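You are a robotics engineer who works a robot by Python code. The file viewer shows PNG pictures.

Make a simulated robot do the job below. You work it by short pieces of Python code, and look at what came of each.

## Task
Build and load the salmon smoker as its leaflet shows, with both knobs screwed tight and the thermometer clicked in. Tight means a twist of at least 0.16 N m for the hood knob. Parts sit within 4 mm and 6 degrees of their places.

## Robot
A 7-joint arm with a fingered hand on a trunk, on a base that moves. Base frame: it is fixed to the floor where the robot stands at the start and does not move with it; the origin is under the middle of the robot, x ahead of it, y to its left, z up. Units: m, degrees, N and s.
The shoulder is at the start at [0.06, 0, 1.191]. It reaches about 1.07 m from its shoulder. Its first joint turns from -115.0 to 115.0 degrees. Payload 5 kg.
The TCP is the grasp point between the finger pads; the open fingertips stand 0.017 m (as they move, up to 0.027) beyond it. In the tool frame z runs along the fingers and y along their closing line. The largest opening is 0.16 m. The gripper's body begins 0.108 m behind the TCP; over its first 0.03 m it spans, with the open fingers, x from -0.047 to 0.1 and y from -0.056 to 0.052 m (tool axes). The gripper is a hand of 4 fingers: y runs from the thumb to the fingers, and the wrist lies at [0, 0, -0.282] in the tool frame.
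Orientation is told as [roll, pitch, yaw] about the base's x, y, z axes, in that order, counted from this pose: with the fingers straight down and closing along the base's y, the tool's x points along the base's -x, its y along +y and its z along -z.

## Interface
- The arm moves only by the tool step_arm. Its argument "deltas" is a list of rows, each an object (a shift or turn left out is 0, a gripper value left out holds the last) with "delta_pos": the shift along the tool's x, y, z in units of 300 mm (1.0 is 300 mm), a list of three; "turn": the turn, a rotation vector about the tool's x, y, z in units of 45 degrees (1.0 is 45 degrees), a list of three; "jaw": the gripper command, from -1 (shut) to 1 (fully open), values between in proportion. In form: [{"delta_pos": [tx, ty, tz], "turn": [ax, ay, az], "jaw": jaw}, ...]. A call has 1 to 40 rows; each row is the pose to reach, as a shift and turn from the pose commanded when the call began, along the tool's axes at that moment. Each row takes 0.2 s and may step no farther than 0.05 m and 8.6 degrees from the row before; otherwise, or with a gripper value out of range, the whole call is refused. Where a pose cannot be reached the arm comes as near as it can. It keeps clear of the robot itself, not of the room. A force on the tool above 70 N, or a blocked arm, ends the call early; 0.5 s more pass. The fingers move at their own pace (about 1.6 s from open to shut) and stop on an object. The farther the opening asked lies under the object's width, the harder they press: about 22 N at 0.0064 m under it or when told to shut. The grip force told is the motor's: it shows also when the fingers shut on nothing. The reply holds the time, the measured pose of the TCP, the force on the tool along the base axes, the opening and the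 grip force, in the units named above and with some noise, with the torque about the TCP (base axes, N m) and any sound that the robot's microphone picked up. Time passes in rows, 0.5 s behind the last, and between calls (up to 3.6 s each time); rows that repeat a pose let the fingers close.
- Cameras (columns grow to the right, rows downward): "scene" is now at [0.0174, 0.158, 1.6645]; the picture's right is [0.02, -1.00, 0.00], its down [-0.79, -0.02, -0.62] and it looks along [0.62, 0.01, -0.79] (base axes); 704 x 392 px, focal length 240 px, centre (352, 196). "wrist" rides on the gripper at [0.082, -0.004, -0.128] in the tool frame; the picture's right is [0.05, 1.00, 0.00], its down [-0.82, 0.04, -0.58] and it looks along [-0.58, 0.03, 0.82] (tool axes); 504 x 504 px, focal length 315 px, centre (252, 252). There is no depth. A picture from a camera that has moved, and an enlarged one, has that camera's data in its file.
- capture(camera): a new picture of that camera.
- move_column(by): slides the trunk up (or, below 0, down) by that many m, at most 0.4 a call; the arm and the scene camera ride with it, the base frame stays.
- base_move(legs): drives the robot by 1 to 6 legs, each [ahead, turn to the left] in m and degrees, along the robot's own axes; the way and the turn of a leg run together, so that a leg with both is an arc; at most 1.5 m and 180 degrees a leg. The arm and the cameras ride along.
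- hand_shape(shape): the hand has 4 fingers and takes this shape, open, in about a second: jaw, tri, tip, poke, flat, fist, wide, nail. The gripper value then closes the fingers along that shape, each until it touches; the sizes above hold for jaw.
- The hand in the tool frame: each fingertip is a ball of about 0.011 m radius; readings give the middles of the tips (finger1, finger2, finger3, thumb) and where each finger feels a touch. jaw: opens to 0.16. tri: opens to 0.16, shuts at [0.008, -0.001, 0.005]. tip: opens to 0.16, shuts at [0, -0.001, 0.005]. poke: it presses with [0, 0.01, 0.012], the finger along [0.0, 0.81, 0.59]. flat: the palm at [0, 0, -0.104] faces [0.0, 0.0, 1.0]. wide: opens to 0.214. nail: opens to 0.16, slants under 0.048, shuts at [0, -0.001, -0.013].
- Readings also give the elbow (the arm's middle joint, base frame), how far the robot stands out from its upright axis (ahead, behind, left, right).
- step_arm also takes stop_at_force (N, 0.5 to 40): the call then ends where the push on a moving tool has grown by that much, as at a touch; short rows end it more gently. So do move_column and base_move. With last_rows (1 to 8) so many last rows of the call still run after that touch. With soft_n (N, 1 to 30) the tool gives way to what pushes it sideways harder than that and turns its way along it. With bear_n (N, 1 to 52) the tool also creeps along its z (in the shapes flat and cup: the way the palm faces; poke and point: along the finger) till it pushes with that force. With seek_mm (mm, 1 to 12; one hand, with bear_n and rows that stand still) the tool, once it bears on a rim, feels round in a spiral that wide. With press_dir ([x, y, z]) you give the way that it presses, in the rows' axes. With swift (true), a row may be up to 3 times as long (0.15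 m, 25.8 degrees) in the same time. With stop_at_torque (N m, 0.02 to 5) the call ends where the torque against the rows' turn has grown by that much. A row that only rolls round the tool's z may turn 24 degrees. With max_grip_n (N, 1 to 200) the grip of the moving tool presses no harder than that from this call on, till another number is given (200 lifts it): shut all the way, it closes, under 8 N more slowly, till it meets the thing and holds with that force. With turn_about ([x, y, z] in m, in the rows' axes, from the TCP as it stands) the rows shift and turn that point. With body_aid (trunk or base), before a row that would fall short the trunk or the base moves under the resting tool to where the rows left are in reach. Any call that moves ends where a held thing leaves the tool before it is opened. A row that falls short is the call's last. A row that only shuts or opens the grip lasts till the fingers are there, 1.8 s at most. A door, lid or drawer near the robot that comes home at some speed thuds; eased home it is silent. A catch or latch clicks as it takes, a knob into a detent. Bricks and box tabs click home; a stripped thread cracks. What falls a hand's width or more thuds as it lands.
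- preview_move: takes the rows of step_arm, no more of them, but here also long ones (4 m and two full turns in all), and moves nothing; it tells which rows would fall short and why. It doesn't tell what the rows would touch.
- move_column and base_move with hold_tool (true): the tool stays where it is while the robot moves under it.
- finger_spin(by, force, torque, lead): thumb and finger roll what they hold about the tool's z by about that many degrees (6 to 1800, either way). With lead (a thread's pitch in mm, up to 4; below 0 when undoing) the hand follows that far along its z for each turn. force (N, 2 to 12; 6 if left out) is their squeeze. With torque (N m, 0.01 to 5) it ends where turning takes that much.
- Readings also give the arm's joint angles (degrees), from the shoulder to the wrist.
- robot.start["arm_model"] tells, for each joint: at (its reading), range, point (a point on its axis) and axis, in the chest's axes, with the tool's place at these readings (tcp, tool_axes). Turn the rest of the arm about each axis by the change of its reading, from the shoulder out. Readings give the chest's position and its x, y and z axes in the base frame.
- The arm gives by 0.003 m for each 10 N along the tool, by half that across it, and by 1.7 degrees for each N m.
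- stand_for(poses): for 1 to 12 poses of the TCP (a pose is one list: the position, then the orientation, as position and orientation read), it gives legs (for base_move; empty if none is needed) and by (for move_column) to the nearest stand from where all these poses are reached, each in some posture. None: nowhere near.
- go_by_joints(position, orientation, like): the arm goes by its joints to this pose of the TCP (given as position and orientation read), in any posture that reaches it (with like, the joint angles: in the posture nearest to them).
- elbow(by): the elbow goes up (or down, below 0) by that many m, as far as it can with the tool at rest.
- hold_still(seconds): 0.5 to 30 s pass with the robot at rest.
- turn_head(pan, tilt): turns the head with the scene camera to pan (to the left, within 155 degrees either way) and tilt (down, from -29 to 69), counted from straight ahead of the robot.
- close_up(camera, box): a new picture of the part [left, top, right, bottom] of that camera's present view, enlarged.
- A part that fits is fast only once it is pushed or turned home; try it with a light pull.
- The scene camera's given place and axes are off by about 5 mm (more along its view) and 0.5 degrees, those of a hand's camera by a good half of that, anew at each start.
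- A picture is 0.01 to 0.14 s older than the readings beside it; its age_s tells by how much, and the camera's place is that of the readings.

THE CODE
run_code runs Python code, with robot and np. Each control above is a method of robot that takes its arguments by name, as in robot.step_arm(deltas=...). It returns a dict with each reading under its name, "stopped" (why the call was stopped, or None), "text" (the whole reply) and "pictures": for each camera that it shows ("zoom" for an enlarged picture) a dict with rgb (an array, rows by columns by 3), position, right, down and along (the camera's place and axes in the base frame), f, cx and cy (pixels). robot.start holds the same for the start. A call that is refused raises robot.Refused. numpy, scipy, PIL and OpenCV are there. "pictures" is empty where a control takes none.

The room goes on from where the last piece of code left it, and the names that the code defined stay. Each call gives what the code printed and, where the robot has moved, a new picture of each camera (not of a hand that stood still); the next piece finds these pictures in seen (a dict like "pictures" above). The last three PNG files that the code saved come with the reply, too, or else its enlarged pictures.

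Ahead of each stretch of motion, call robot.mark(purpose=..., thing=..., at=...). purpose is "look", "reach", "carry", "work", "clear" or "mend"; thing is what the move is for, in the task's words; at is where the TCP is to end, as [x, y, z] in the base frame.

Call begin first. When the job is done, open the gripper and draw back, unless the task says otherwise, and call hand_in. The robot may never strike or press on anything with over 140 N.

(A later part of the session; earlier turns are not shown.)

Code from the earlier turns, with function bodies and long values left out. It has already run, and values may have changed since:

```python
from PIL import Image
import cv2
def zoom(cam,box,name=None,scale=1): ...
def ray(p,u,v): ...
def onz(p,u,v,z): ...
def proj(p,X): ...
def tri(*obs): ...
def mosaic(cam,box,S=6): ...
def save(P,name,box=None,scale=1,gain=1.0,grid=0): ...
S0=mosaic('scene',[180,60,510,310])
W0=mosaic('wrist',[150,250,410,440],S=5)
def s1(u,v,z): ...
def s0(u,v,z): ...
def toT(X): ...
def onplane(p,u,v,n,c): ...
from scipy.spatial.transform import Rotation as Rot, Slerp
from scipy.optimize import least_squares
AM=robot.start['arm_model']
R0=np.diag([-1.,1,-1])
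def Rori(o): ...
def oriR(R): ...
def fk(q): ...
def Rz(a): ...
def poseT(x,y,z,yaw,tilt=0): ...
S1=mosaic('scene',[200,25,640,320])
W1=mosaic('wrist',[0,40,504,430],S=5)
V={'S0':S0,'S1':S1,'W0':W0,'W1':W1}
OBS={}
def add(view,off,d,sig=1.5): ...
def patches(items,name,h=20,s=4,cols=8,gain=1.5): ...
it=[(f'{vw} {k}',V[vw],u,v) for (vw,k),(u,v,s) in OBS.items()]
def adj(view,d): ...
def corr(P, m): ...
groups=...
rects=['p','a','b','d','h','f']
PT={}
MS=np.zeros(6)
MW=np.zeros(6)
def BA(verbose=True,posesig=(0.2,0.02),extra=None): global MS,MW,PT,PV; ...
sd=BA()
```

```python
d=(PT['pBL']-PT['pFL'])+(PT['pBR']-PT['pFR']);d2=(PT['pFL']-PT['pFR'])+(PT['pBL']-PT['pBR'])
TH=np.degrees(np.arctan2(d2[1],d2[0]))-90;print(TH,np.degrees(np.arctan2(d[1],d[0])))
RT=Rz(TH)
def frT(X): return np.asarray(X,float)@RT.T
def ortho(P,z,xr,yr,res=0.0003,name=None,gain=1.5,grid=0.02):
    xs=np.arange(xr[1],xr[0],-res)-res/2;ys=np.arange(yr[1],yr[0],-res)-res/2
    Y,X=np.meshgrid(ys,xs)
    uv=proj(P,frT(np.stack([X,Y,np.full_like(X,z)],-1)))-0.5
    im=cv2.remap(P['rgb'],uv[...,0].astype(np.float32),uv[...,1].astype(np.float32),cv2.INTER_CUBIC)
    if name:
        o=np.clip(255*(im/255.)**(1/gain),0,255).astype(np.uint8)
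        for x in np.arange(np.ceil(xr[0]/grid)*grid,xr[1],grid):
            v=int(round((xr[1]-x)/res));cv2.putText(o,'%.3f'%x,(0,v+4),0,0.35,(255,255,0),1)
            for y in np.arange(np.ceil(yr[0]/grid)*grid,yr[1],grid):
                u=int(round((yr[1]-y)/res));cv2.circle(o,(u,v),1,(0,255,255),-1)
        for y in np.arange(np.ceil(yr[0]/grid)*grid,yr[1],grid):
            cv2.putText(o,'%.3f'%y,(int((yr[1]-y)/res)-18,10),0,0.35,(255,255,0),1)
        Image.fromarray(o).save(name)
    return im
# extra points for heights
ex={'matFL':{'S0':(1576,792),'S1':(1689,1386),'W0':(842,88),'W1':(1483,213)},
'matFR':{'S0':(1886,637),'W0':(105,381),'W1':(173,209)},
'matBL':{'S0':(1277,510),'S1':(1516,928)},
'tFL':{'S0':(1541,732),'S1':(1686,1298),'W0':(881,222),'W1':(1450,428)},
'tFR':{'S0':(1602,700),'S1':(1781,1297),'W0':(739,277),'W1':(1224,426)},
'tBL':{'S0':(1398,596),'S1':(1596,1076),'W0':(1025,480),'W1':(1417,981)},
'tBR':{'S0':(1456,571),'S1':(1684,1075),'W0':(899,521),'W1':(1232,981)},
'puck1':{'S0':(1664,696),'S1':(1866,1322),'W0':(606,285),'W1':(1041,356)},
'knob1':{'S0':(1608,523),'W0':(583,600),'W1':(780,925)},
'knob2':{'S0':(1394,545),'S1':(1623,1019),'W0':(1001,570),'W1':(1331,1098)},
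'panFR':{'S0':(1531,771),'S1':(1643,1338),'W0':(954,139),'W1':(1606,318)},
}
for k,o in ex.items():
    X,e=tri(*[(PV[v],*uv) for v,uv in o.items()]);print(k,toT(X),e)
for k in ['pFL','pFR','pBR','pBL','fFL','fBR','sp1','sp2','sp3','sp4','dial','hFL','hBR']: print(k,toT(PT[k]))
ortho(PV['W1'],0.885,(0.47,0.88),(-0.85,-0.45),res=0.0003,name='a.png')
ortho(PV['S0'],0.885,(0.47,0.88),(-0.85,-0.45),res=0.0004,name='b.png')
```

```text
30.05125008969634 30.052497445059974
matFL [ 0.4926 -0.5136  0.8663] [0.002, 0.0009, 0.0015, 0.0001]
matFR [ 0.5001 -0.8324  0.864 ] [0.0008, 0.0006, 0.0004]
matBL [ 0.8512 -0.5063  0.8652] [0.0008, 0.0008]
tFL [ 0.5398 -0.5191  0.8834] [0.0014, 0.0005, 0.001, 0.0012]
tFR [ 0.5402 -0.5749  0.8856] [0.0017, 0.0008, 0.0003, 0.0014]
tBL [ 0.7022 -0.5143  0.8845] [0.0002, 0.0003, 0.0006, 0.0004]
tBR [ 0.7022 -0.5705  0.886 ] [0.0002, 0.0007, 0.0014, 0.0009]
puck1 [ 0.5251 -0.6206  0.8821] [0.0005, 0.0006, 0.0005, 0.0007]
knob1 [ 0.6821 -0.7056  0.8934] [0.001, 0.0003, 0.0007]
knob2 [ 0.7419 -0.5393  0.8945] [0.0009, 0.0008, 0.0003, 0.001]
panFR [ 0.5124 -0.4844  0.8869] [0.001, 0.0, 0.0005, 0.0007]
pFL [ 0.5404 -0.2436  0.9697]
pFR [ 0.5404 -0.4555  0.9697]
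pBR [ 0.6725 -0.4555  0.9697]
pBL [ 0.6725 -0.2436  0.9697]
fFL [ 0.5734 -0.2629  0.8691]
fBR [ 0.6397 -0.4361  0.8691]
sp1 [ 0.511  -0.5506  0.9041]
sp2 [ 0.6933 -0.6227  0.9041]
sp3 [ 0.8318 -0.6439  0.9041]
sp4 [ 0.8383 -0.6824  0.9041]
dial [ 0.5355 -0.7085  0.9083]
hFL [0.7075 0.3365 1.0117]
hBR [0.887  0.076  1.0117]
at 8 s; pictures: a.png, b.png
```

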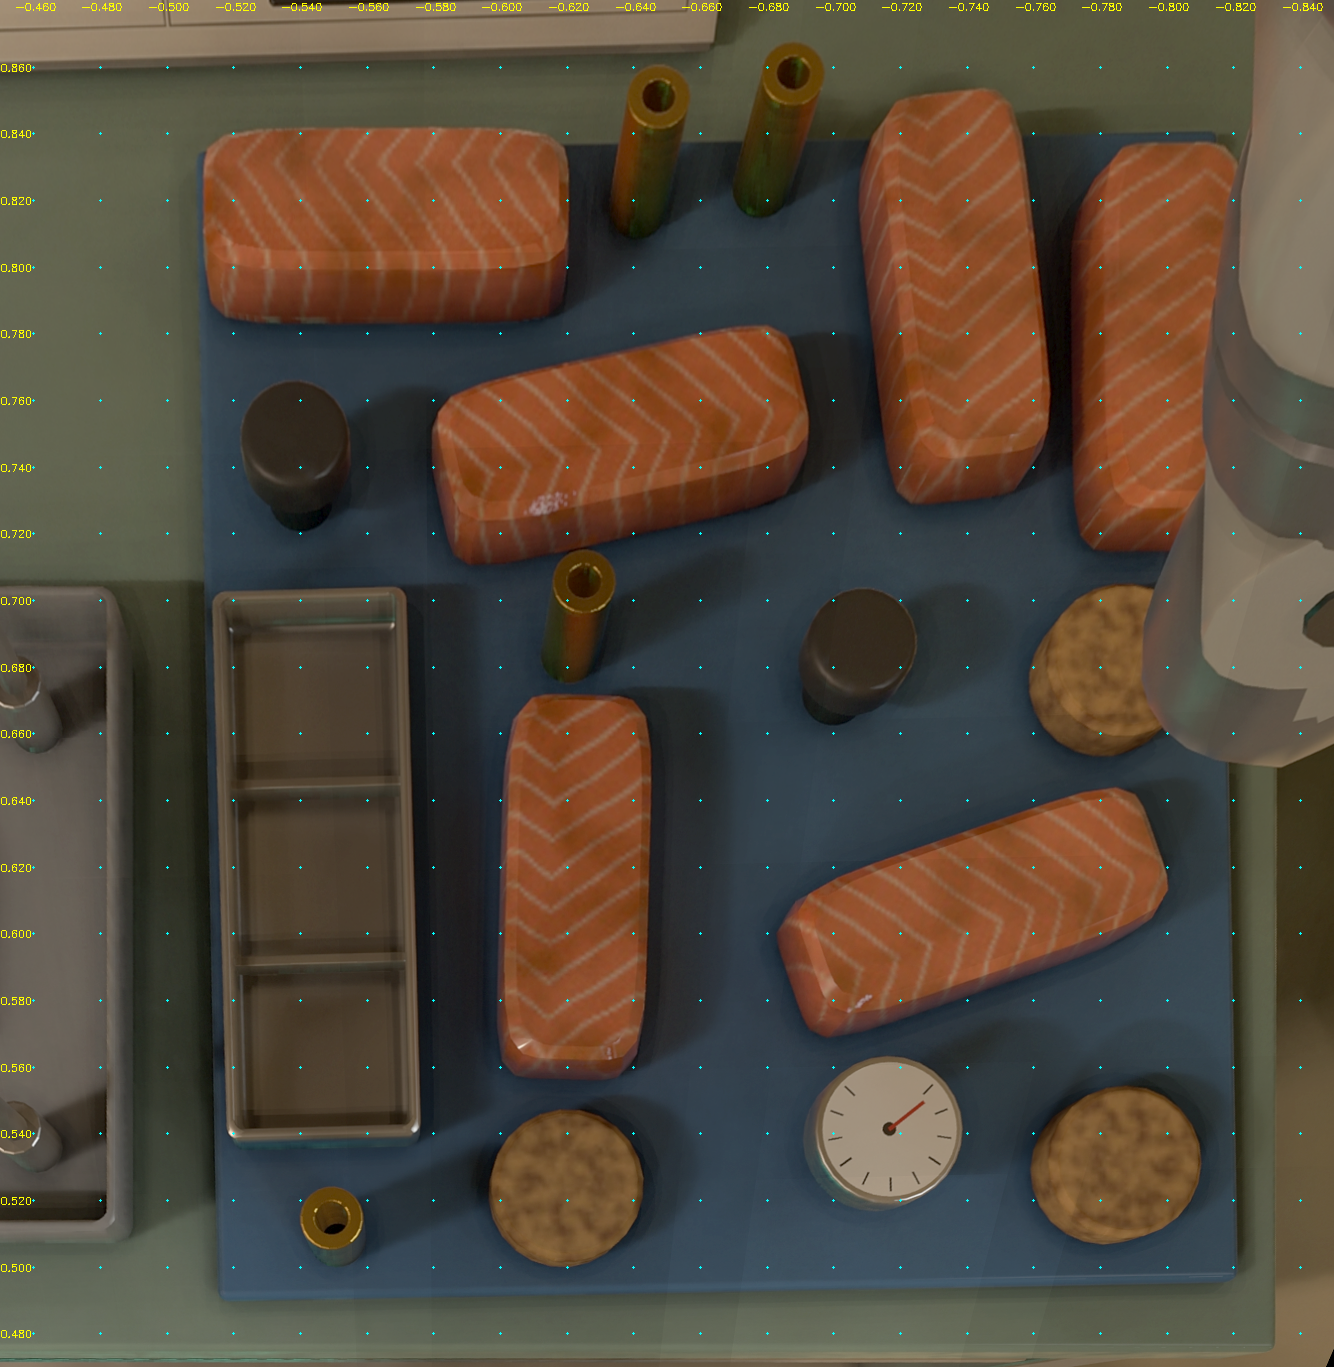

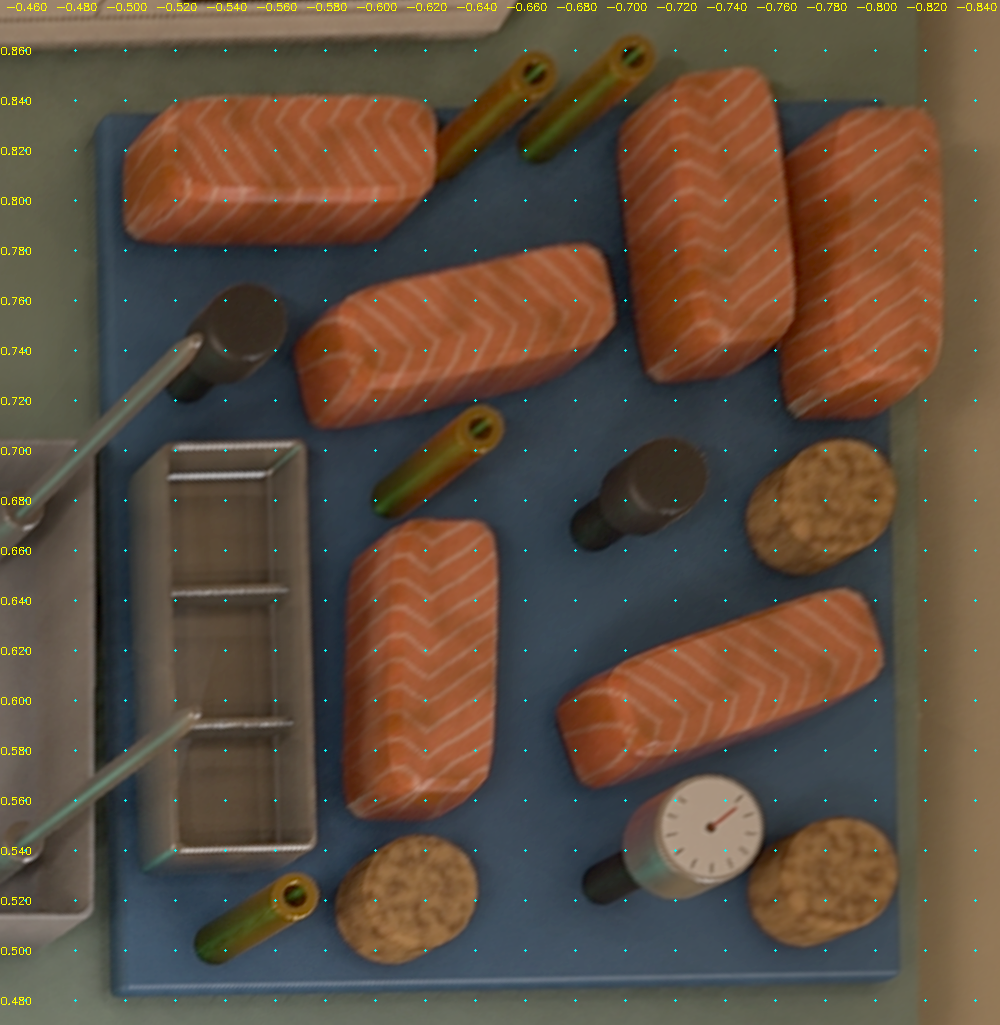

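```python
w0=robot.start['pictures']['wrist']
def camR(P):
    C=np.array([P['right'],P['down'],P['along']]).T;U,_,Vt=np.linalg.svd(C);return U@Vt
U_,_,Vt_=np.linalg.svd(np.array(AM['tool_axes']).T);Rs=U_@Vt_
ps=np.array(AM['tcp'])+np.array(robot.start['chest position'])
CM_R=Rs.T@camR(w0);CM_p=Rs.T@(w0['position']-ps);print(CM_p)
def toolof(P):
    R=camR(P)@CM_R.T;return np.array(P['position'])-R@CM_p,R
def cur():
    p,R=toolof(robot.capture(camera='wrist')['pictures']['wrist']);return RT.T@p,RT.T@R   # table frame
def RY(yaw,tilt=0,roll=0): return Rz(yaw)@R0@Rot.from_euler('y',tilt,degrees=True).as_matrix()@Rot.from_euler('x',roll,degrees=True).as_matrix()
def J(w,full=0.16): return float(np.clip(2*w/full-1,-1,1))
def mkpath(p0,Rc,wps,v=0.2,w=38,blend=0.04,acc=0.5,vend=None):
    # wps: list of (p,R,jaw); returns list of (p,R,jaw)
    Ps=[np.array(p0,float)]+[np.array(a[0],float) for a in wps];Rs_=[Rc]
    for a in wps: Rs_.append(Rs_[-1] if a[1] is None else a[1])
    Js=[STATE['jaw']]
    for a in wps: Js.append(Js[-1] if len(a)<3 or a[2] is None else a[2])
    n=len(Ps)-1;sl=Slerp(np.arange(n+1),Rot.from_matrix(np.array(Rs_)))
    L=[max(np.linalg.norm(Ps[i+1]-Ps[i]),1e-6) for i in range(n)]
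    s=np.linspace(0,n,400*n+1);pos=np.array([np.interp(s,np.arange(n+1),[q[k] for q in Ps]) for k in range(3)]).T
    for i in range(1,n):
        b=blend[i-1] if isinstance(blend,(list,tuple)) else blend
        a0=min(b/L[i-1],0.5);a1=min(b/L[i],0.5)
        if b<=0: continue
        A=Ps[i]+(Ps[i-1]-Ps[i])*a0;B=Ps[i]+(Ps[i+1]-Ps[i])*a1
        m=(s>=i-a0)&(s<=i+a1);t=np.where(s[m]<i,0.5*(s[m]-(i-a0))/a0,0.5+0.5*(s[m]-i)/a1)[:,None]
        pos[m]=(1-t)**2*A+2*t*(1-t)*Ps[i]+t**2*B
    rs=sl(s);dang=np.degrees((rs[:-1].inv()*rs[1:]).magnitude())
    dt=np.maximum(np.linalg.norm(np.diff(pos,axis=0),axis=1)/v,dang/w)+1e-9
    T=np.r_[0,np.cumsum(dt)];tot=T[-1]
    ta=min(acc,tot);N=max(1,int(np.ceil((tot+ta)/0.2)));tt=np.linspace(0,1,2001)
    fr=ta/(tot+ta);vel=np.minimum(1,np.minimum(tt,1-tt)/max(fr,1e-6));cs=np.r_[0,np.cumsum((vel[1:]+vel[:-1])/2)];cs/=cs[-1]
    out=[]
    for k in range(1,N+1):
        sk=float(np.interp(np.interp(k/N,tt,cs)*tot,T,s))
        out.append((np.array([np.interp(sk,s,pos[:,j]) for j in range(3)]),sl(min(sk,n)).as_matrix(),float(np.interp(sk,np.arange(n+1),Js))))
    return out
def torows(p0,Rc,path,jaw=True):
    rows=[]
    for p,R,j in path:
        d={'delta_pos':[float(x) for x in Rc.T@(p-p0)/0.3],'turn':[float(x) for x in np.degrees(Rot.from_matrix(Rc.T@R).as_rotvec())/45]}
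        if jaw: d['jaw']=j
        rows.append(d)
    return rows
STATE={'jaw':1.0}
def yawof(R):
    y=R[:,1];return np.degrees(np.arctan2(y[1],y[0]))-90
def show(r):
    global LAST;LAST=r
    p,R=cur();t=r['text'].split('\n')
    print('T pos',p,'yaw %.2f'%yawof(R),'z axis',R[:,2],'| F',toT(r['contact_force']).round(1),'Tq',toT(r['ft_torque']).round(2),'w',r['grip_width'],'gf',r['gripper_force'],'| q',r['joint angles'],'stopped',r['stopped'])
    known=('clock','position','orientation','contact_force','ft_torque','grip_width','gripper_force','shape','fingertips','joint angles','elbow','trunk','robot x','stands out','chest','head pan')
    ex=[l for l in t if not l.startswith(known)]
    if ex: print('   ',ex)
def go(wps,v=0.2,w=38,blend=0.04,acc=0.5,hold=0,check=True,dry=False,**kw):
    p0,Rc=cur();path=mkpath(p0,Rc,wps,v,w,blend,acc);path+=[path[-1]]*hold
    chunks=[path[i:i+40] for i in range(0,len(path),40)]
    if len(chunks)>1:
        h=(len(path)+1)//2;chunks=[path[:h],path[h:]] if len(path)<=80 else chunks
    if check or dry:
        pv=robot.preview_move(deltas=torows(p0,Rc,path if len(path)<=40 else path[1::2]+[path[-1]],False))
        if dry: print(len(path),pv['text']);return
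        if 'short' in pv['text'] and 'no row' not in pv['text'].lower() and 'none' not in pv['text'].lower(): print('PREVIEW',pv['text']);raise RuntimeError('preview')
    for c in chunks:
        r=robot.step_arm(deltas=torows(p0,Rc,c),**kw);STATE['jaw']=c[-1][2]
        if r['stopped']: break
        p0,Rc=c[-1][0],c[-1][1]
    show(r);return r
def mark(purpose,thing,p): robot.mark(purpose=purpose,thing=thing,at=[float(x) for x in frT(p)])
print(cur())
go([((0.621,-0.545,0.95),RY(1.5),J(0.064))],dry=True)
```

```text
[ 0.0816 -0.0047 -0.1282]
(array([ 0.5269, -0.5665,  1.1636]), array([[-0.9996,  0.0295,  0.0011],
       [ 0.0295,  0.9996,  0.0002],
       [-0.0011,  0.0002, -1.    ]]))
9 every row is in reach
fingertips at the last pose, as now bent (base frame): [[0.738, -0.1, 0.944], [0.763, -0.085, 0.944], [0.789, -0.069, 0.944], [0.859, -0.24, 0.946]]
at 8 s; pictures: scene, wrist
```

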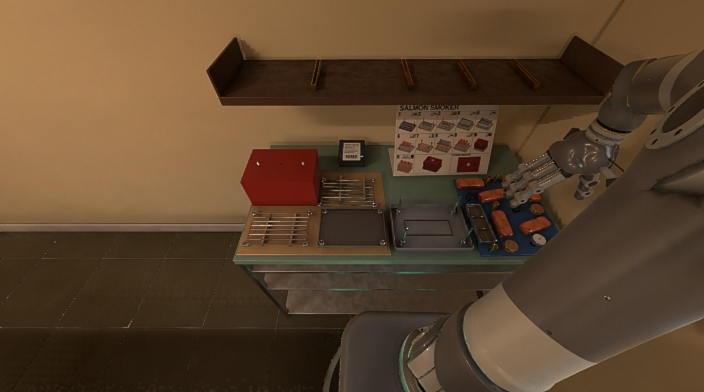

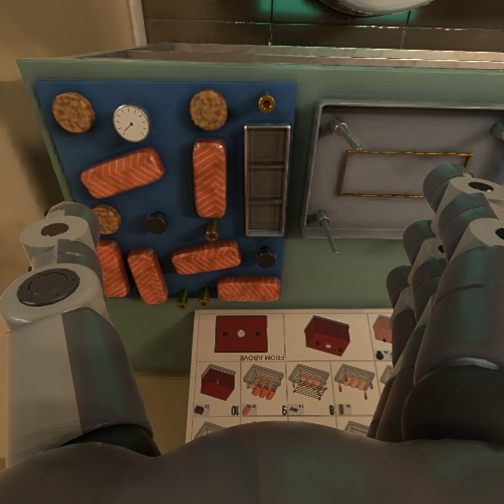

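```python
def go(wps,v=0.2,w=38,blend=0.04,acc=0.5,hold=0,check=True,dry=False,**kw):
    p0,Rc=cur();path=mkpath(p0,Rc,wps,v,w,blend,acc);path+=[path[-1]]*hold
    chunks=[path]
    if len(path)>40:
        h=(len(path)+1)//2;chunks=[path[:h],path[h:]]
    if check or dry:
        pv=robot.preview_move(deltas=torows(p0,Rc,path if len(path)<=40 else path[1::2][:39]+[path[-1]],False))
        if dry: print(len(path),pv['text']);return
        if 'every row is in reach' not in pv['text']: print('PREVIEW',pv['text']);raise RuntimeError('preview')
    for c in chunks:
        r=robot.step_arm(deltas=torows(p0,Rc,c),**kw);STATE['jaw']=c[-1][2]
        if r['stopped']: break
        p0,Rc=c[-1][0],c[-1][1]
    show(r);return r
mark('reach','chip tray',(0.621,-0.545,0.887))
r=go([((0.61,-0.547,1.03),RY(1.5),J(0.064)),((0.621,-0.545,0.955),RY(1.5),J(0.064))])
print(r['fingertips'])
W2=mosaic('wrist',[0,0,504,504],S=3);S2=mosaic('scene',[370,130,600,290])
save(W2,'a.png',gain=1.5);save(S2,'b.png',gain=1.5)
```

```text
T pos [ 0.619  -0.5456  0.9537] yaw 1.48 z axis [ 0.0042  0.0036 -1.    ] | F [ 0.6  0.  -0.2] Tq [-0.04 -0.02  0.02] w 0.0632 gf 0.0 | q [43.6, 35.3, 13.6, 100.5, -24.7, 53.0, -132.0] stopped None
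    ["joints allow a turn about the tool's z of: [360.0, -60.0]"]
[[0.0299, 0.0398, 0.0062], [0.0002, 0.04, 0.0062], [-0.0296, 0.0398, 0.0065], [0.0003, -0.0454, 0.0037]]
at 10 s; pictures: scene, wrist, a.png, b.png
```

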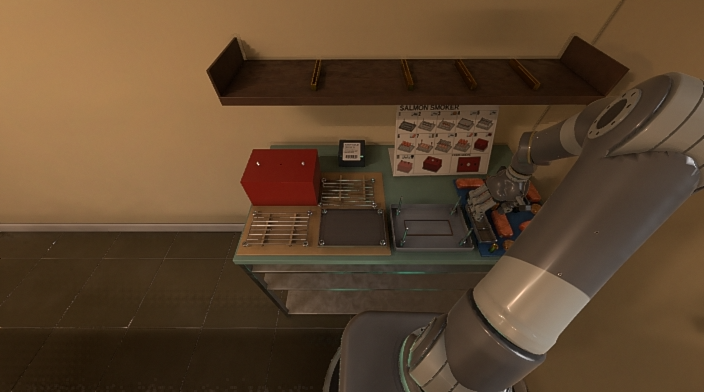

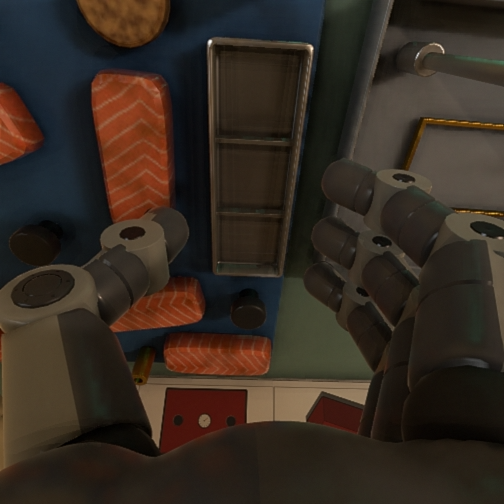

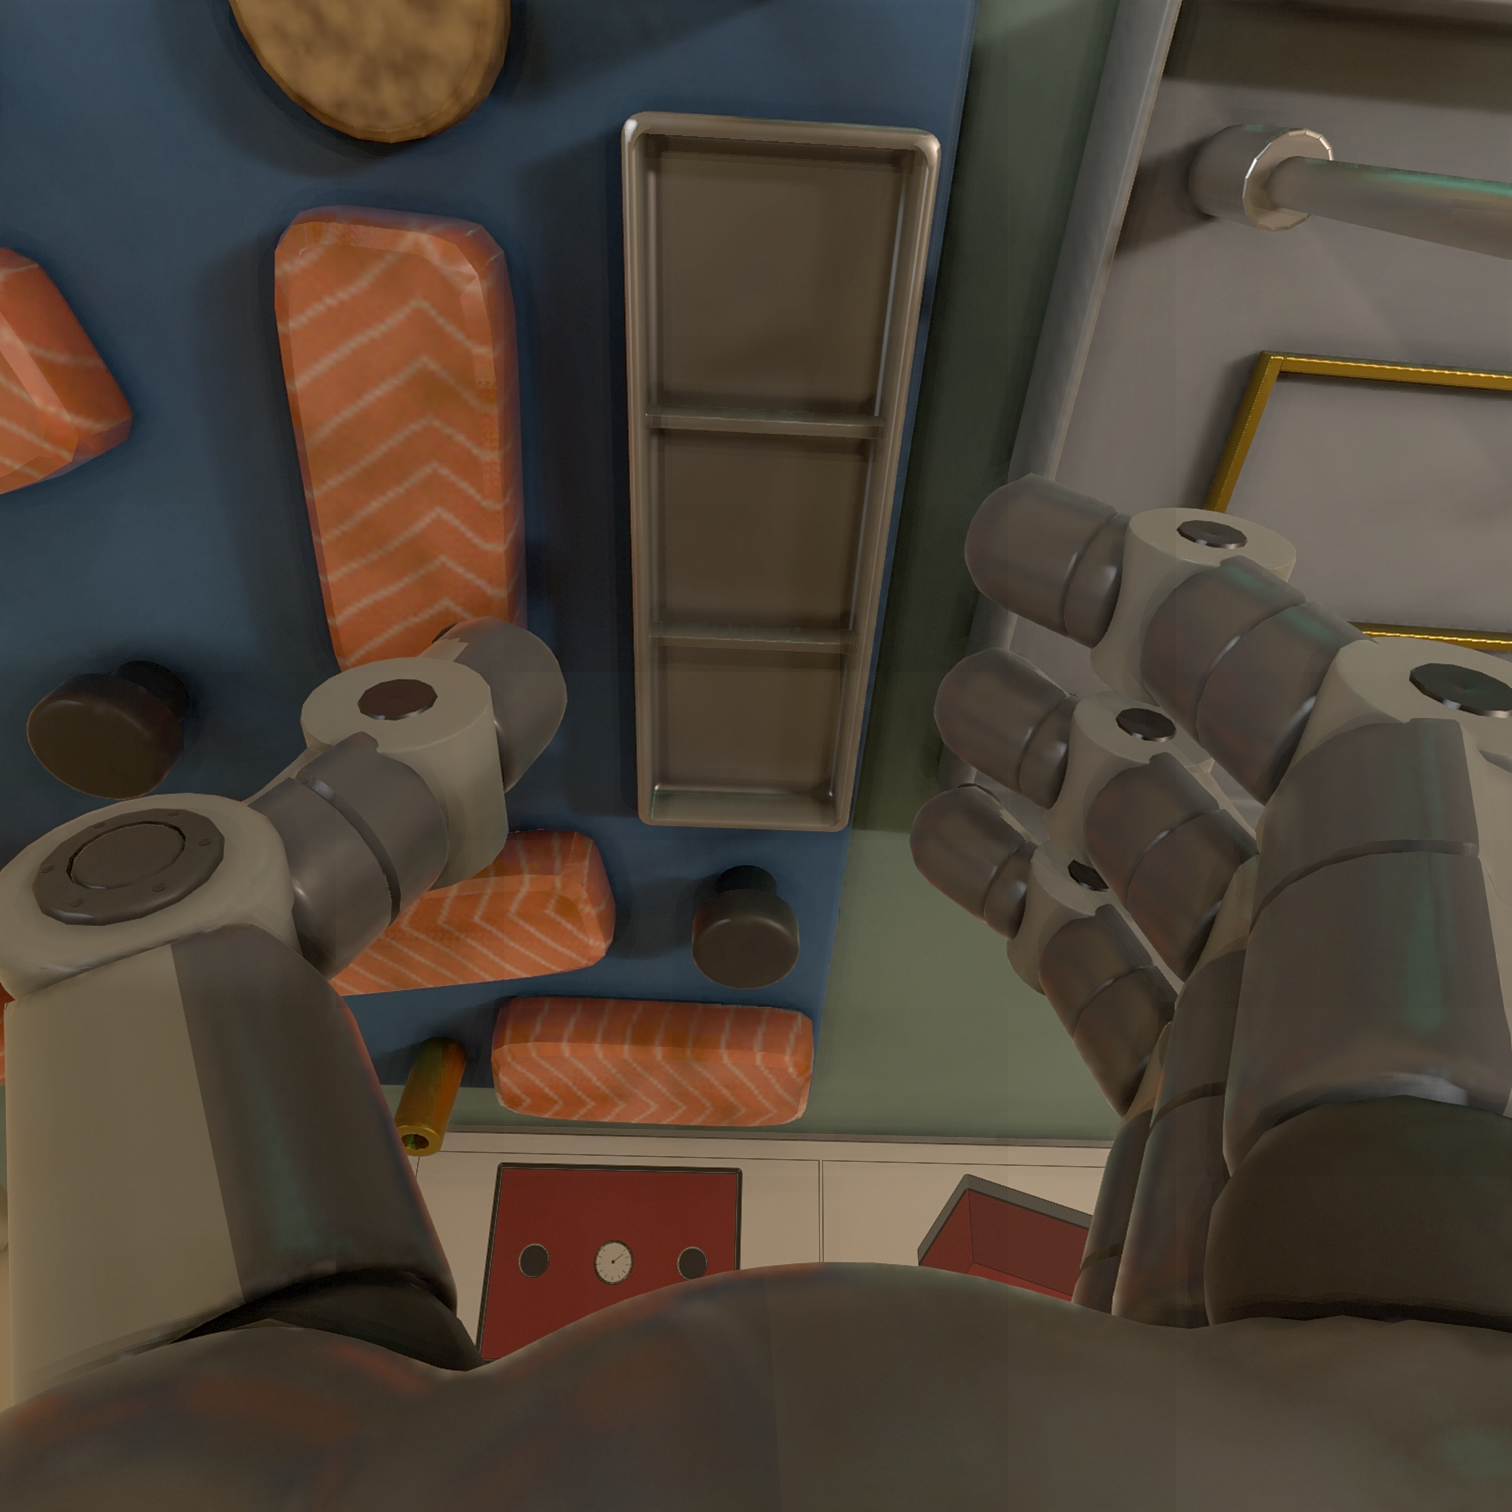

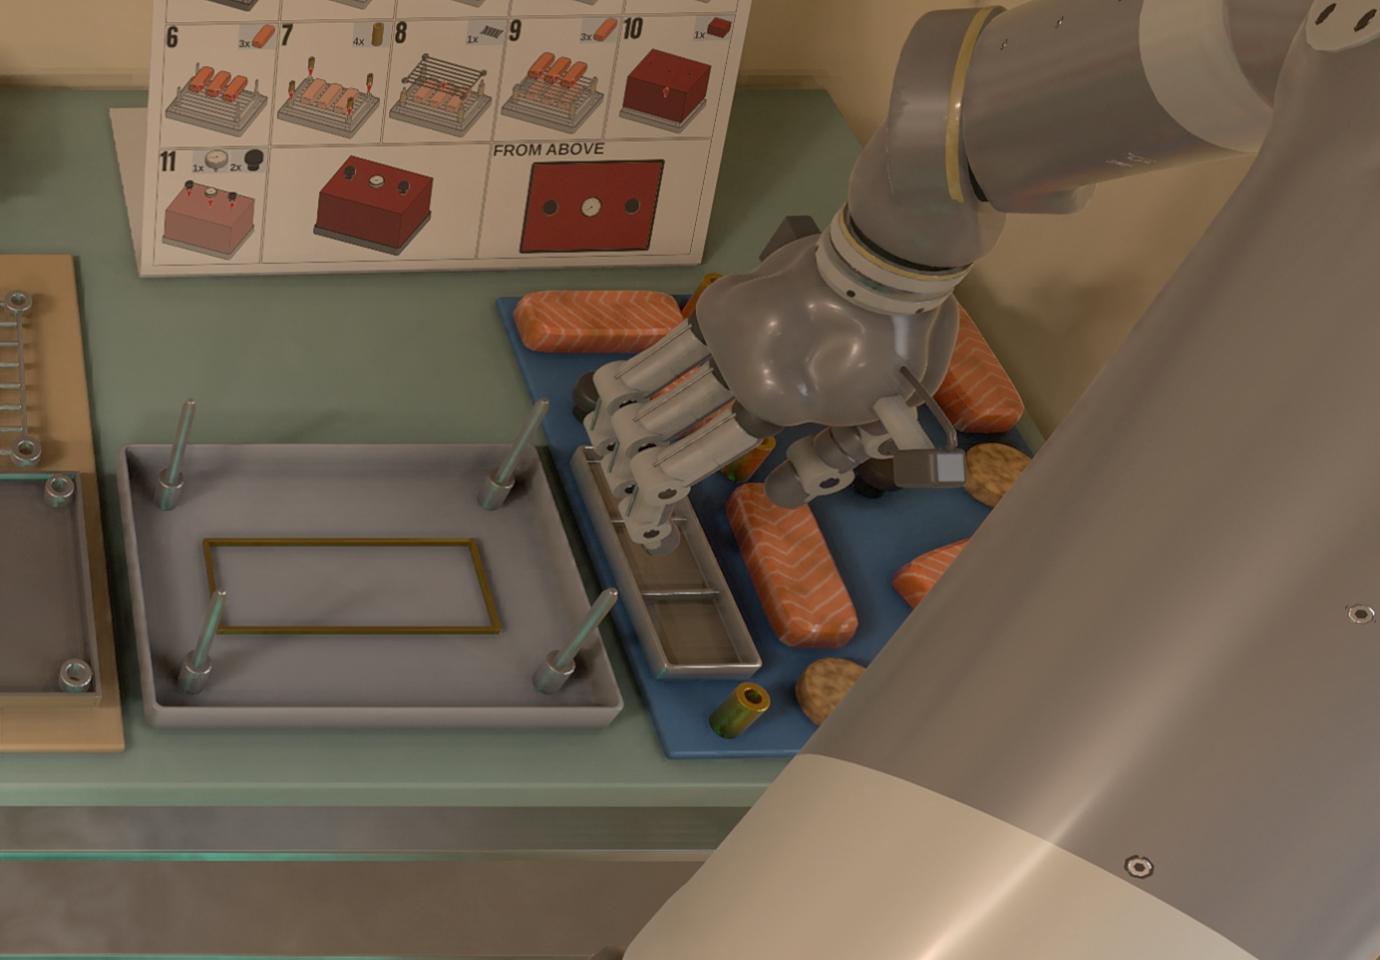

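```python
def toolcam(P):
    p,R=toolof(P);Q=corr(P,MW);Q=dict(Q)
    Q['position']=R.T@(Q['position']-p)
    for k in('right','down','along'):Q[k]=R.T@Q[k]
    return Q
TC=toolcam(W2)
ex_=np.array([1.,0,0])
for n,uv,x in [('DIP1',(1211,533),0.042),('PIP1',(1462,688),0.043),('DIP2',(1145,722),0.012),('IP',(397,698),0.013),('MCP',(127,857),0.016),('dipL',(1125,545),0.041),('dipR',(1297,555),0.041),('ipL',(302,715),0.012),('ipR',(490,690),0.012)]:
    print(n,onplane(TC,*uv,ex_,x))
im=W2['rgb'].copy()
for t in r['fingertips']:
    t=np.array(t);c=proj(TC,t);d=t-TC['position'];d/=np.linalg.norm(d);a=np.cross(d,[0,1,0]);a/=np.linalg.norm(a);b=np.cross(d,a)
    pts=proj(TC,t+0.011*(np.outer(np.cos(np.linspace(0,6.3,40)),a)+np.outer(np.sin(np.linspace(0,6.3,40)),b)))
    cv2.polylines(im,[np.round(pts*8-4).astype(np.int32)],True,(0,255,255),1,cv2.LINE_AA,3)
save(im,'a.png',box=[300,400,1400,1000],gain=1.6)
V['W2']=W2
C2=corr(W2,MW)
print([ (k,proj(C2,PT[k]).round(1)) for k in ('sp3','fFR','lfO')])
add('W2',(0,0),{'sp3':(418,1138),'fFR':(1263,355),'lfO':(613,1262)},sig=1.5)
patches([(k,W2,*OBS[('W2',k)][:2]) for k in('sp3','fFR','lfO')],'b.png',cols=3,h=25,s=6)
```

```text
DIP1 [ 0.042   0.0559 -0.0171]
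PIP1 [ 0.043   0.0639 -0.0569]
DIP2 [ 0.012   0.0564 -0.0162]
IP [ 0.013  -0.0526 -0.0202]
MCP [ 0.016  -0.0687 -0.0584]
dipL [ 0.041   0.0438 -0.0202]
dipR [ 0.041   0.066  -0.0207]
ipL [ 0.012  -0.0645 -0.0241]
ipR [ 0.012  -0.0407 -0.0154]
[('sp3', array([ 416.8, 1144.8])), ('fFR', array([1272.6,  361.8])), ('lfO', array([ 615. , 1264.4]))]
at 10 s; pictures: a.png, b.png
```

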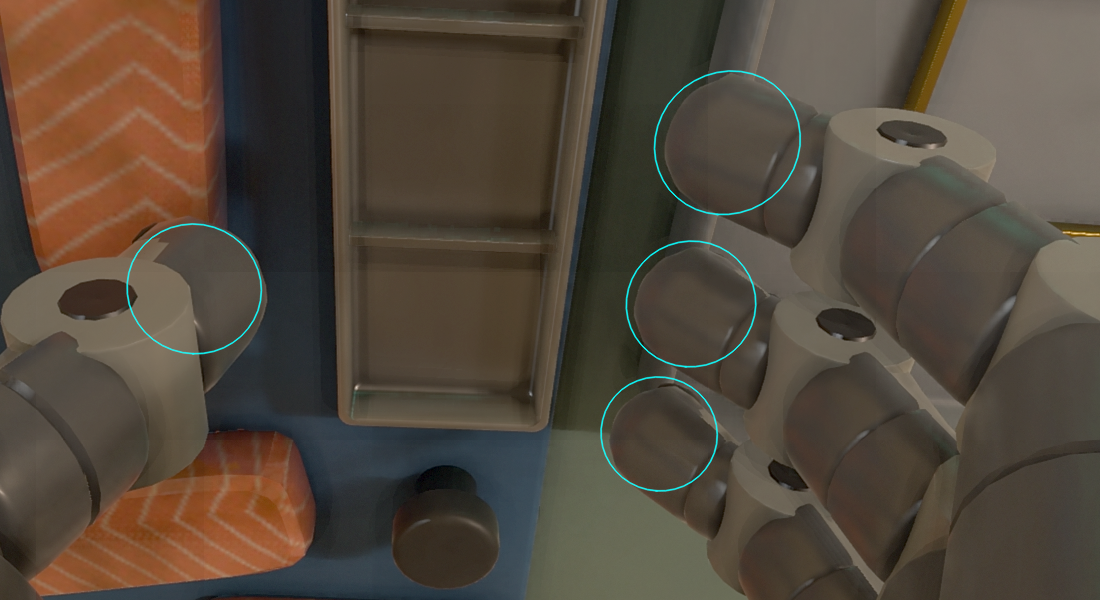

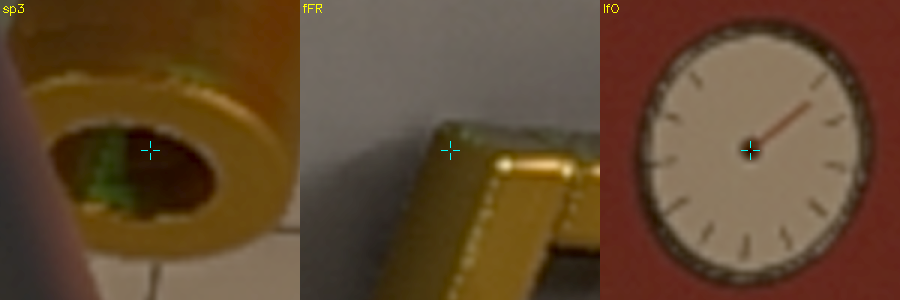

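```python
adj('W2',{'sp3':(-2.7,3.3),'fFR':(8,1.5)})
V['S2']=S2
sd=BA()
Wz=mosaic('wrist',[190,20,330,290],S=6)
C=corr(Wz,MW)
ortho(C,0.885,(0.525,0.72),(-0.59,-0.50),res=0.0002,name='a.png',grid=0.01,gain=2)
ortho(PV['W1'],0.885,(0.525,0.72),(-0.59,-0.50),res=0.0002,name='b.png',grid=0.01,gain=2)
ortho(PV['W0'],0.885,(0.525,0.72),(-0.59,-0.50),res=0.0002,name='c.png',grid=0.01,gain=2)
ortho(PV['S1'],0.885,(0.525,0.72),(-0.59,-0.50),res=0.0002,name='d.png',grid=0.01,gain=2)
def hcat(names,out): Image.fromarray(np.hstack([np.array(Image.open(n)) for n in names])).save(out)
hcat(['a.png','b.png','c.png','d.png'],'e.png')
import os
for n in 'abcd': os.remove(n+'.png')
print(toT(C['position']),toT(PV['W1']['position']),toT(PV['W0']['position']),toT(PV['S1']['position']))
```

```text
cost 21.61877337230758 MS [-1.5821  1.882  18.6442  0.6796 -0.5897 -0.2961] [1.6812 2.2761 3.496  0.0701 0.1333 0.1695] 
MW [-1.1314 -0.3678 -6.7815  0.0022  0.1208  0.0781] [1.6009 2.0874 3.7551 0.0648 0.1087 0.1777]
S0 30 rms 0.46 max 1.35; S1 30 rms 0.39 max 0.95; W0 9 rms 0.47 max 1.35; W1 11 rms 0.28 max 0.52; W2 3 rms 0.4 max 0.67; 
[ 0.5329 -0.5543  1.0868] [ 0.4407 -0.5701  1.2969] [ 0.1359 -0.4637  1.2977] [ 0.1324 -0.0683  1.6486]
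at 10 s; pictures: e.png
```

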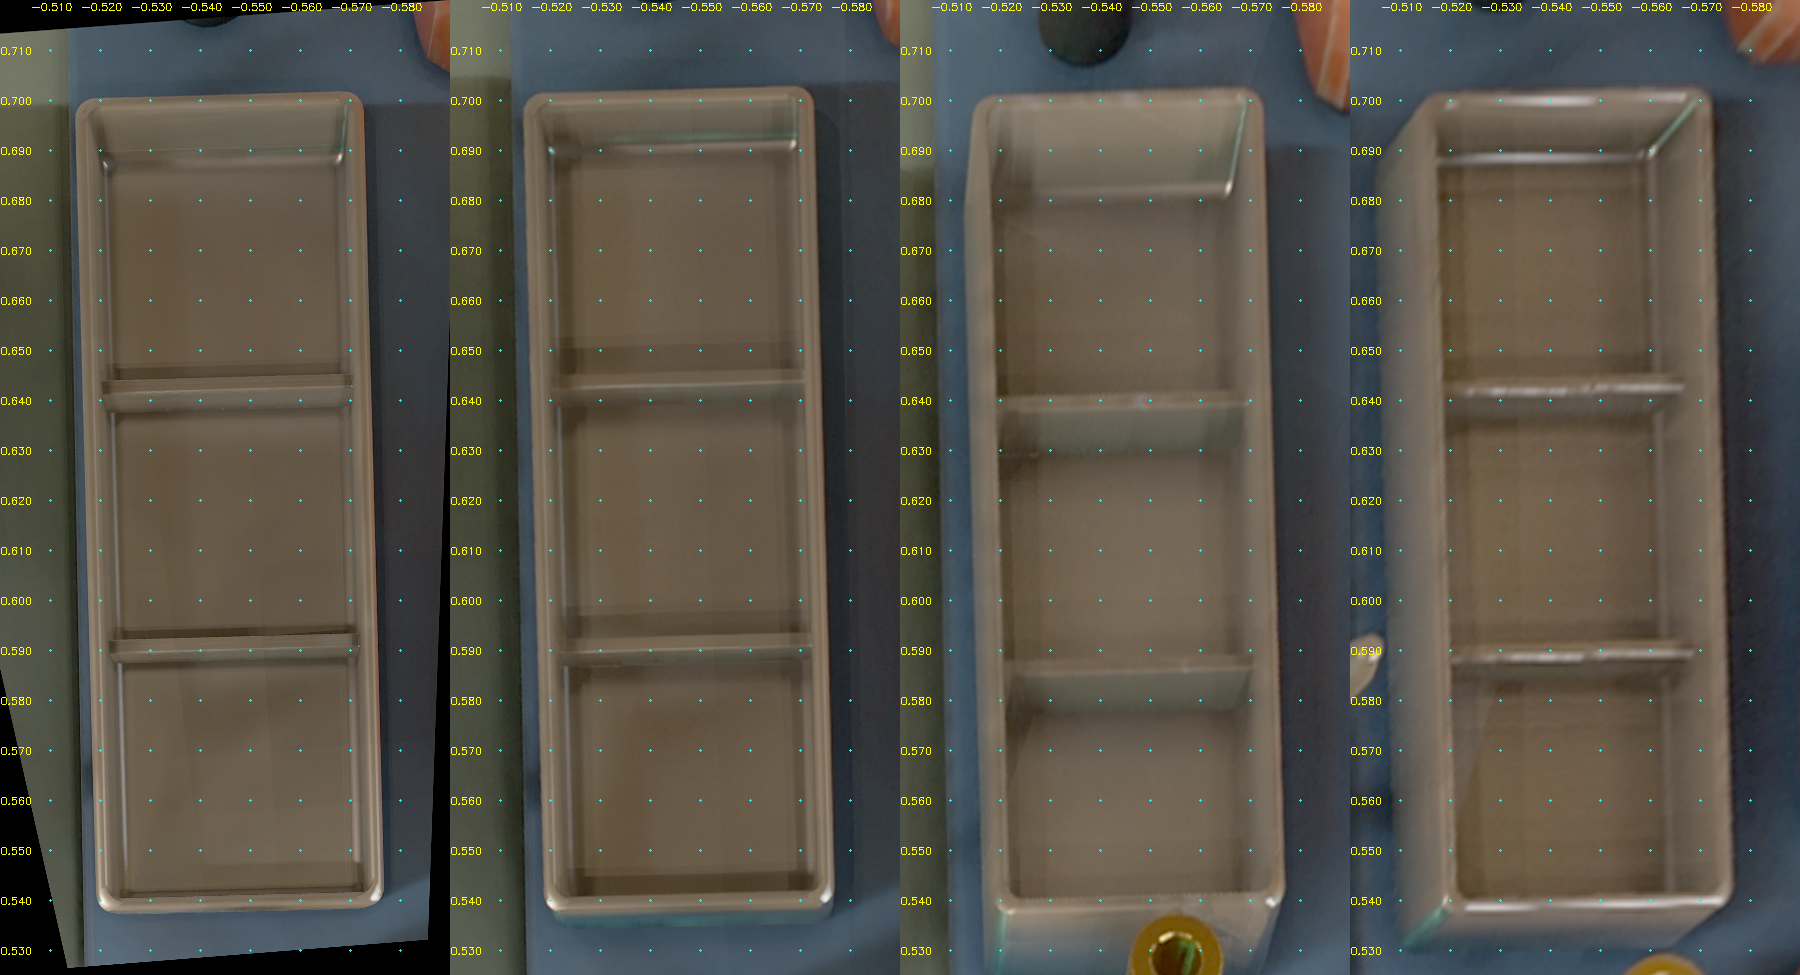

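```python
mark('reach','chip tray',(0.621,-0.545,0.885))
r=go([((0.622,-0.5455,0.945),RY(-88.5),J(0.064))],w=42)
r=robot.hand_shape(shape='tip');STATE['jaw']=1.0;show(r);print(r['fingertips'])
```

```text
T pos [ 0.6238 -0.5465  0.9464] yaw -88.35 z axis [-0.0016 -0.0027 -1.    ] | F [ 0.2 -0.3 -0.9] Tq [ 0.01 -0.01 -0.01] w 0.0631 gf 0.1 | q [27.3, 36.0, -7.1, 99.9, -8.1, 52.0, -54.1] stopped None
    ["joints allow a turn about the tool's z of: [320.0, -150.0]"]
T pos [ 0.6238 -0.5466  0.9462] yaw -88.40 z axis [-0.0014 -0.0025 -1.    ] | F [ 0.1  0.4 -0.5] Tq [-0.01 -0.01 -0.03] w 0.1592 gf 0.0 | q [27.3, 36.0, -7.1, 99.8, -8.0, 51.9, -54.0] stopped None
[[0.0306, 0.1216, -0.0134], [0.0006, 0.0899, 0.0067], [-0.0295, 0.1218, -0.0133], [0.0004, -0.09, 0.0048]]
at 14 s; pictures: scene, wrist
```

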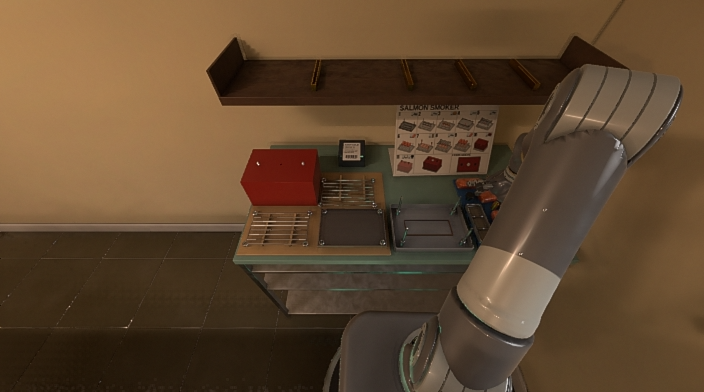

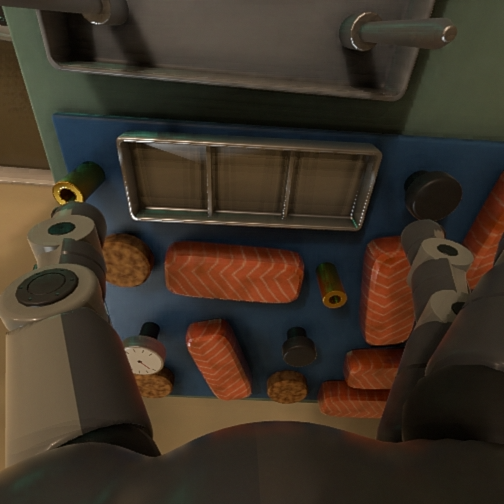

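```python
W3=mosaic('wrist',[0,0,504,430],S=4);V['W3']=W3
C=corr(W3,MW)
def predict(view,keys,name='a.png',h=25,s=4,cols=6):
    C=corr(V[view],MS if view[0]=='S' else MW);global PRED;PRED={k:proj(C,PT[k]) for k in keys}
    patches([(k,V[view],*PRED[k]) for k in keys],name,h=h,s=s,cols=cols)
    global PS;PS=(view,h,s,cols,list(keys))
def pick(d,sig=1.5):
    view,h,s,cols,keys=PS
    for k,(u,v) in d.items():
        i=keys.index(k);cx=(i%cols)*2*h*s+h*s;cy=(i//cols)*2*h*s+h*s
        OBS[(view,k)]=(PRED[k][0]+(u-cx)/s,PRED[k][1]+(v-cy)/s,sig)
predict('W3',['sp1','sp2','dial','pBR'],h=50,s=3,cols=4)
save(W3,'b.png',gain=1.6,scale=0.7)
```

```text
at 14 s; pictures: a.png, b.png
```

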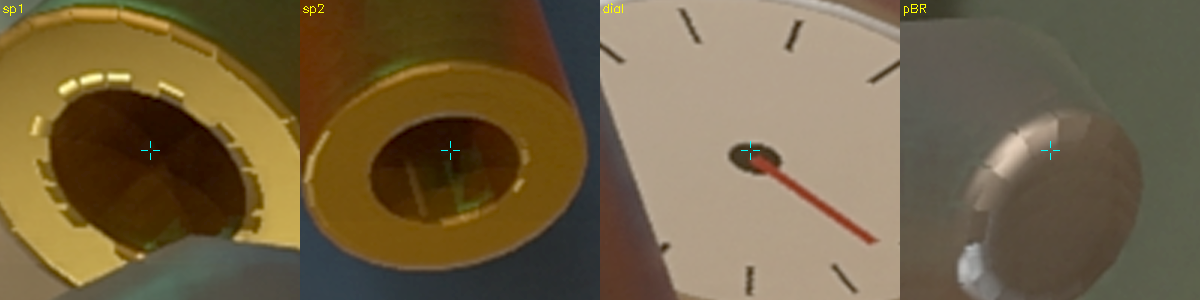

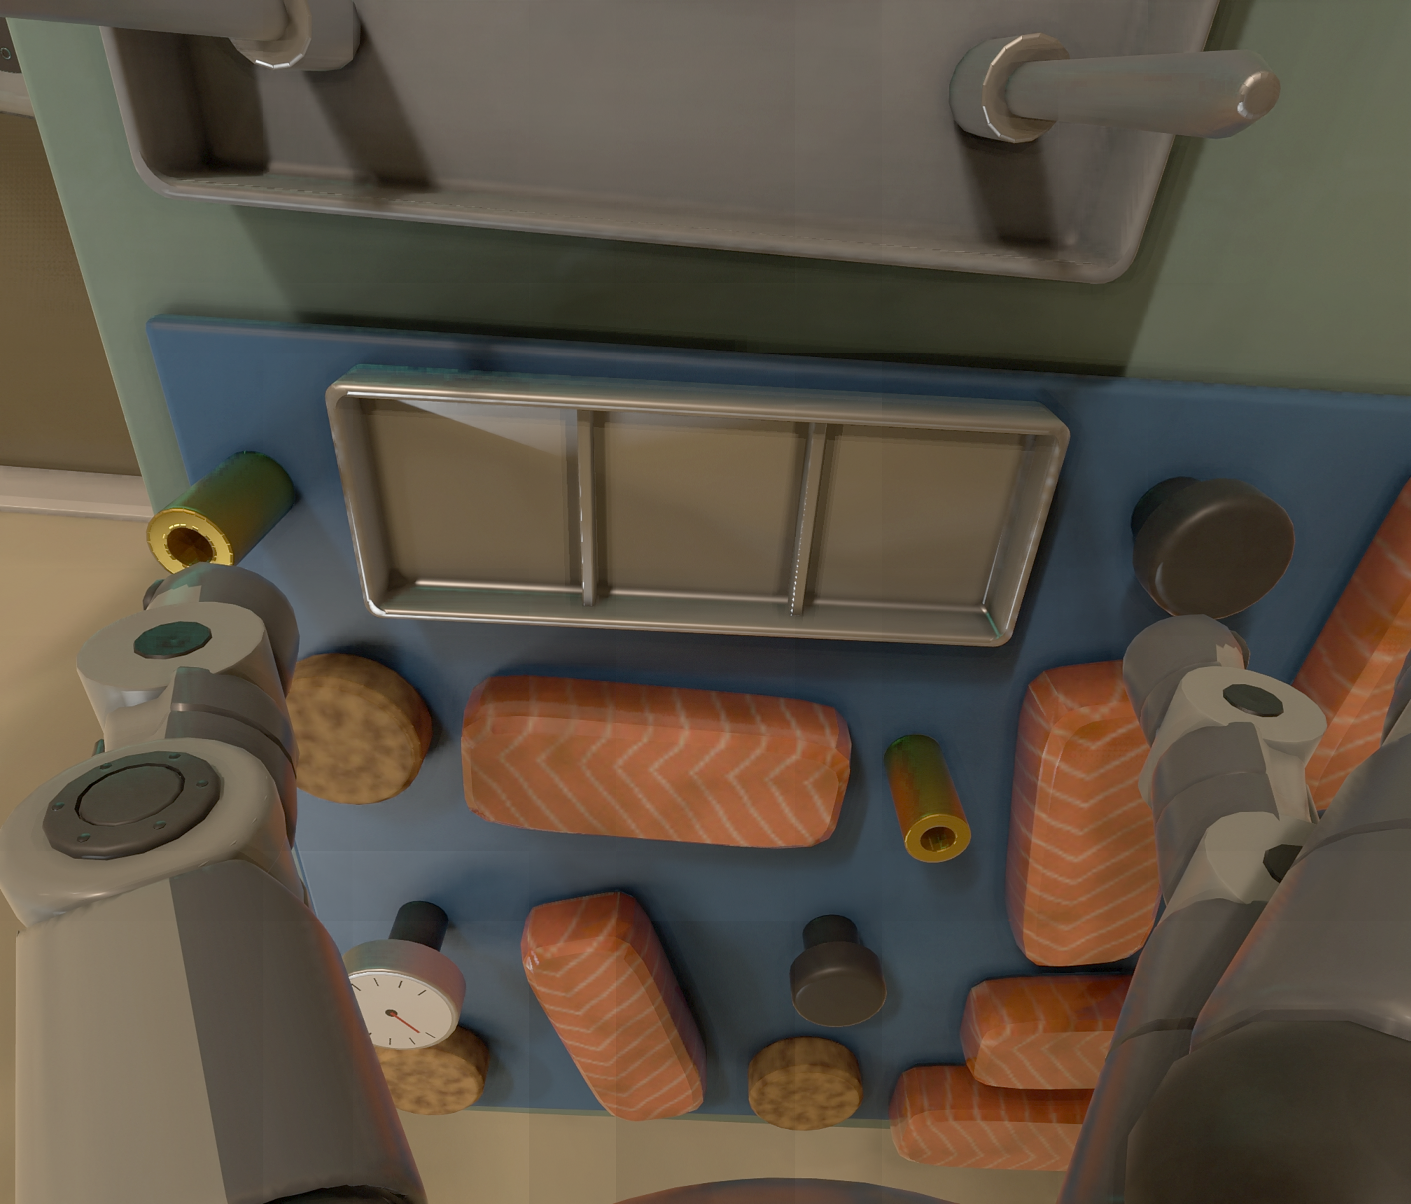

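```python
pick({'sp1':(149,175),'sp2':(446,168),'dial':(755,158),'pBR':(1057,218)},sig=2)
sd=BA()
for k in ['pFL','pFR','pBR','pBL','fFL','fBR','sp1','sp2']: print(k,toT(PT[k]),sd[k].round(1))
ortho(PV['W3'],0.884,(0.525,0.72),(-0.59,-0.50),res=0.0002,name='a.png',grid=0.01,gain=2)
ortho(corr(Wz,MW),0.884,(0.525,0.72),(-0.59,-0.50),res=0.0002,name='b.png',grid=0.01,gain=2)
ortho(PV['W3'],0.878,(0.525,0.72),(-0.59,-0.50),res=0.0002,name='c.png',grid=0.01,gain=2)
ortho(corr(Wz,MW),0.878,(0.525,0.72),(-0.59,-0.50),res=0.0002,name='d.png',grid=0.01,gain=2)
def hcat(names,out):
    Image.fromarray(np.hstack([np.array(Image.open(n)) for n in names])).save(out)
    for n in names: os.remove(n)
hcat(['a.png','b.png','c.png','d.png'],'e.png')
```

```text
cost 23.72802071892726 MS [-1.552   1.5192 17.6158  0.688  -0.565  -0.2352] [1.294  2.2266 2.9089 0.0692 0.0749 0.0744] 
MW [-1.8898 -0.7566 -7.399  -0.0383  0.1297  0.1351] [0.4024 1.9117 2.7285 0.0557 0.0535 0.0754]
S0 30 rms 0.47 max 1.31; S1 30 rms 0.39 max 0.97; W0 9 rms 0.45 max 1.34; W1 11 rms 0.34 max 0.8; W2 3 rms 0.5 max 0.77; W3 4 rms 0.38 max 0.64; 
pFL [ 0.5401 -0.2446  0.9691] [0.5 0.5 3.3]
pFR [ 0.5397 -0.4567  0.9691] [0.3 0.3 3.3]
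pBR [ 0.672  -0.4569  0.9691] [0.3 0.3 3.3]
pBL [ 0.6724 -0.2449  0.9691] [0.6 0.5 3.3]
fFL [ 0.5729 -0.264   0.8684] [0.4 0.5 3.3]
fBR [ 0.6391 -0.4375  0.8684] [0.4 0.4 3.3]
sp1 [ 0.5099 -0.5517  0.9037] [0.3 0.3 3.3]
sp2 [ 0.692  -0.6243  0.9037] [0.4 0.4 3.3]
at 14 s; pictures: e.png
```

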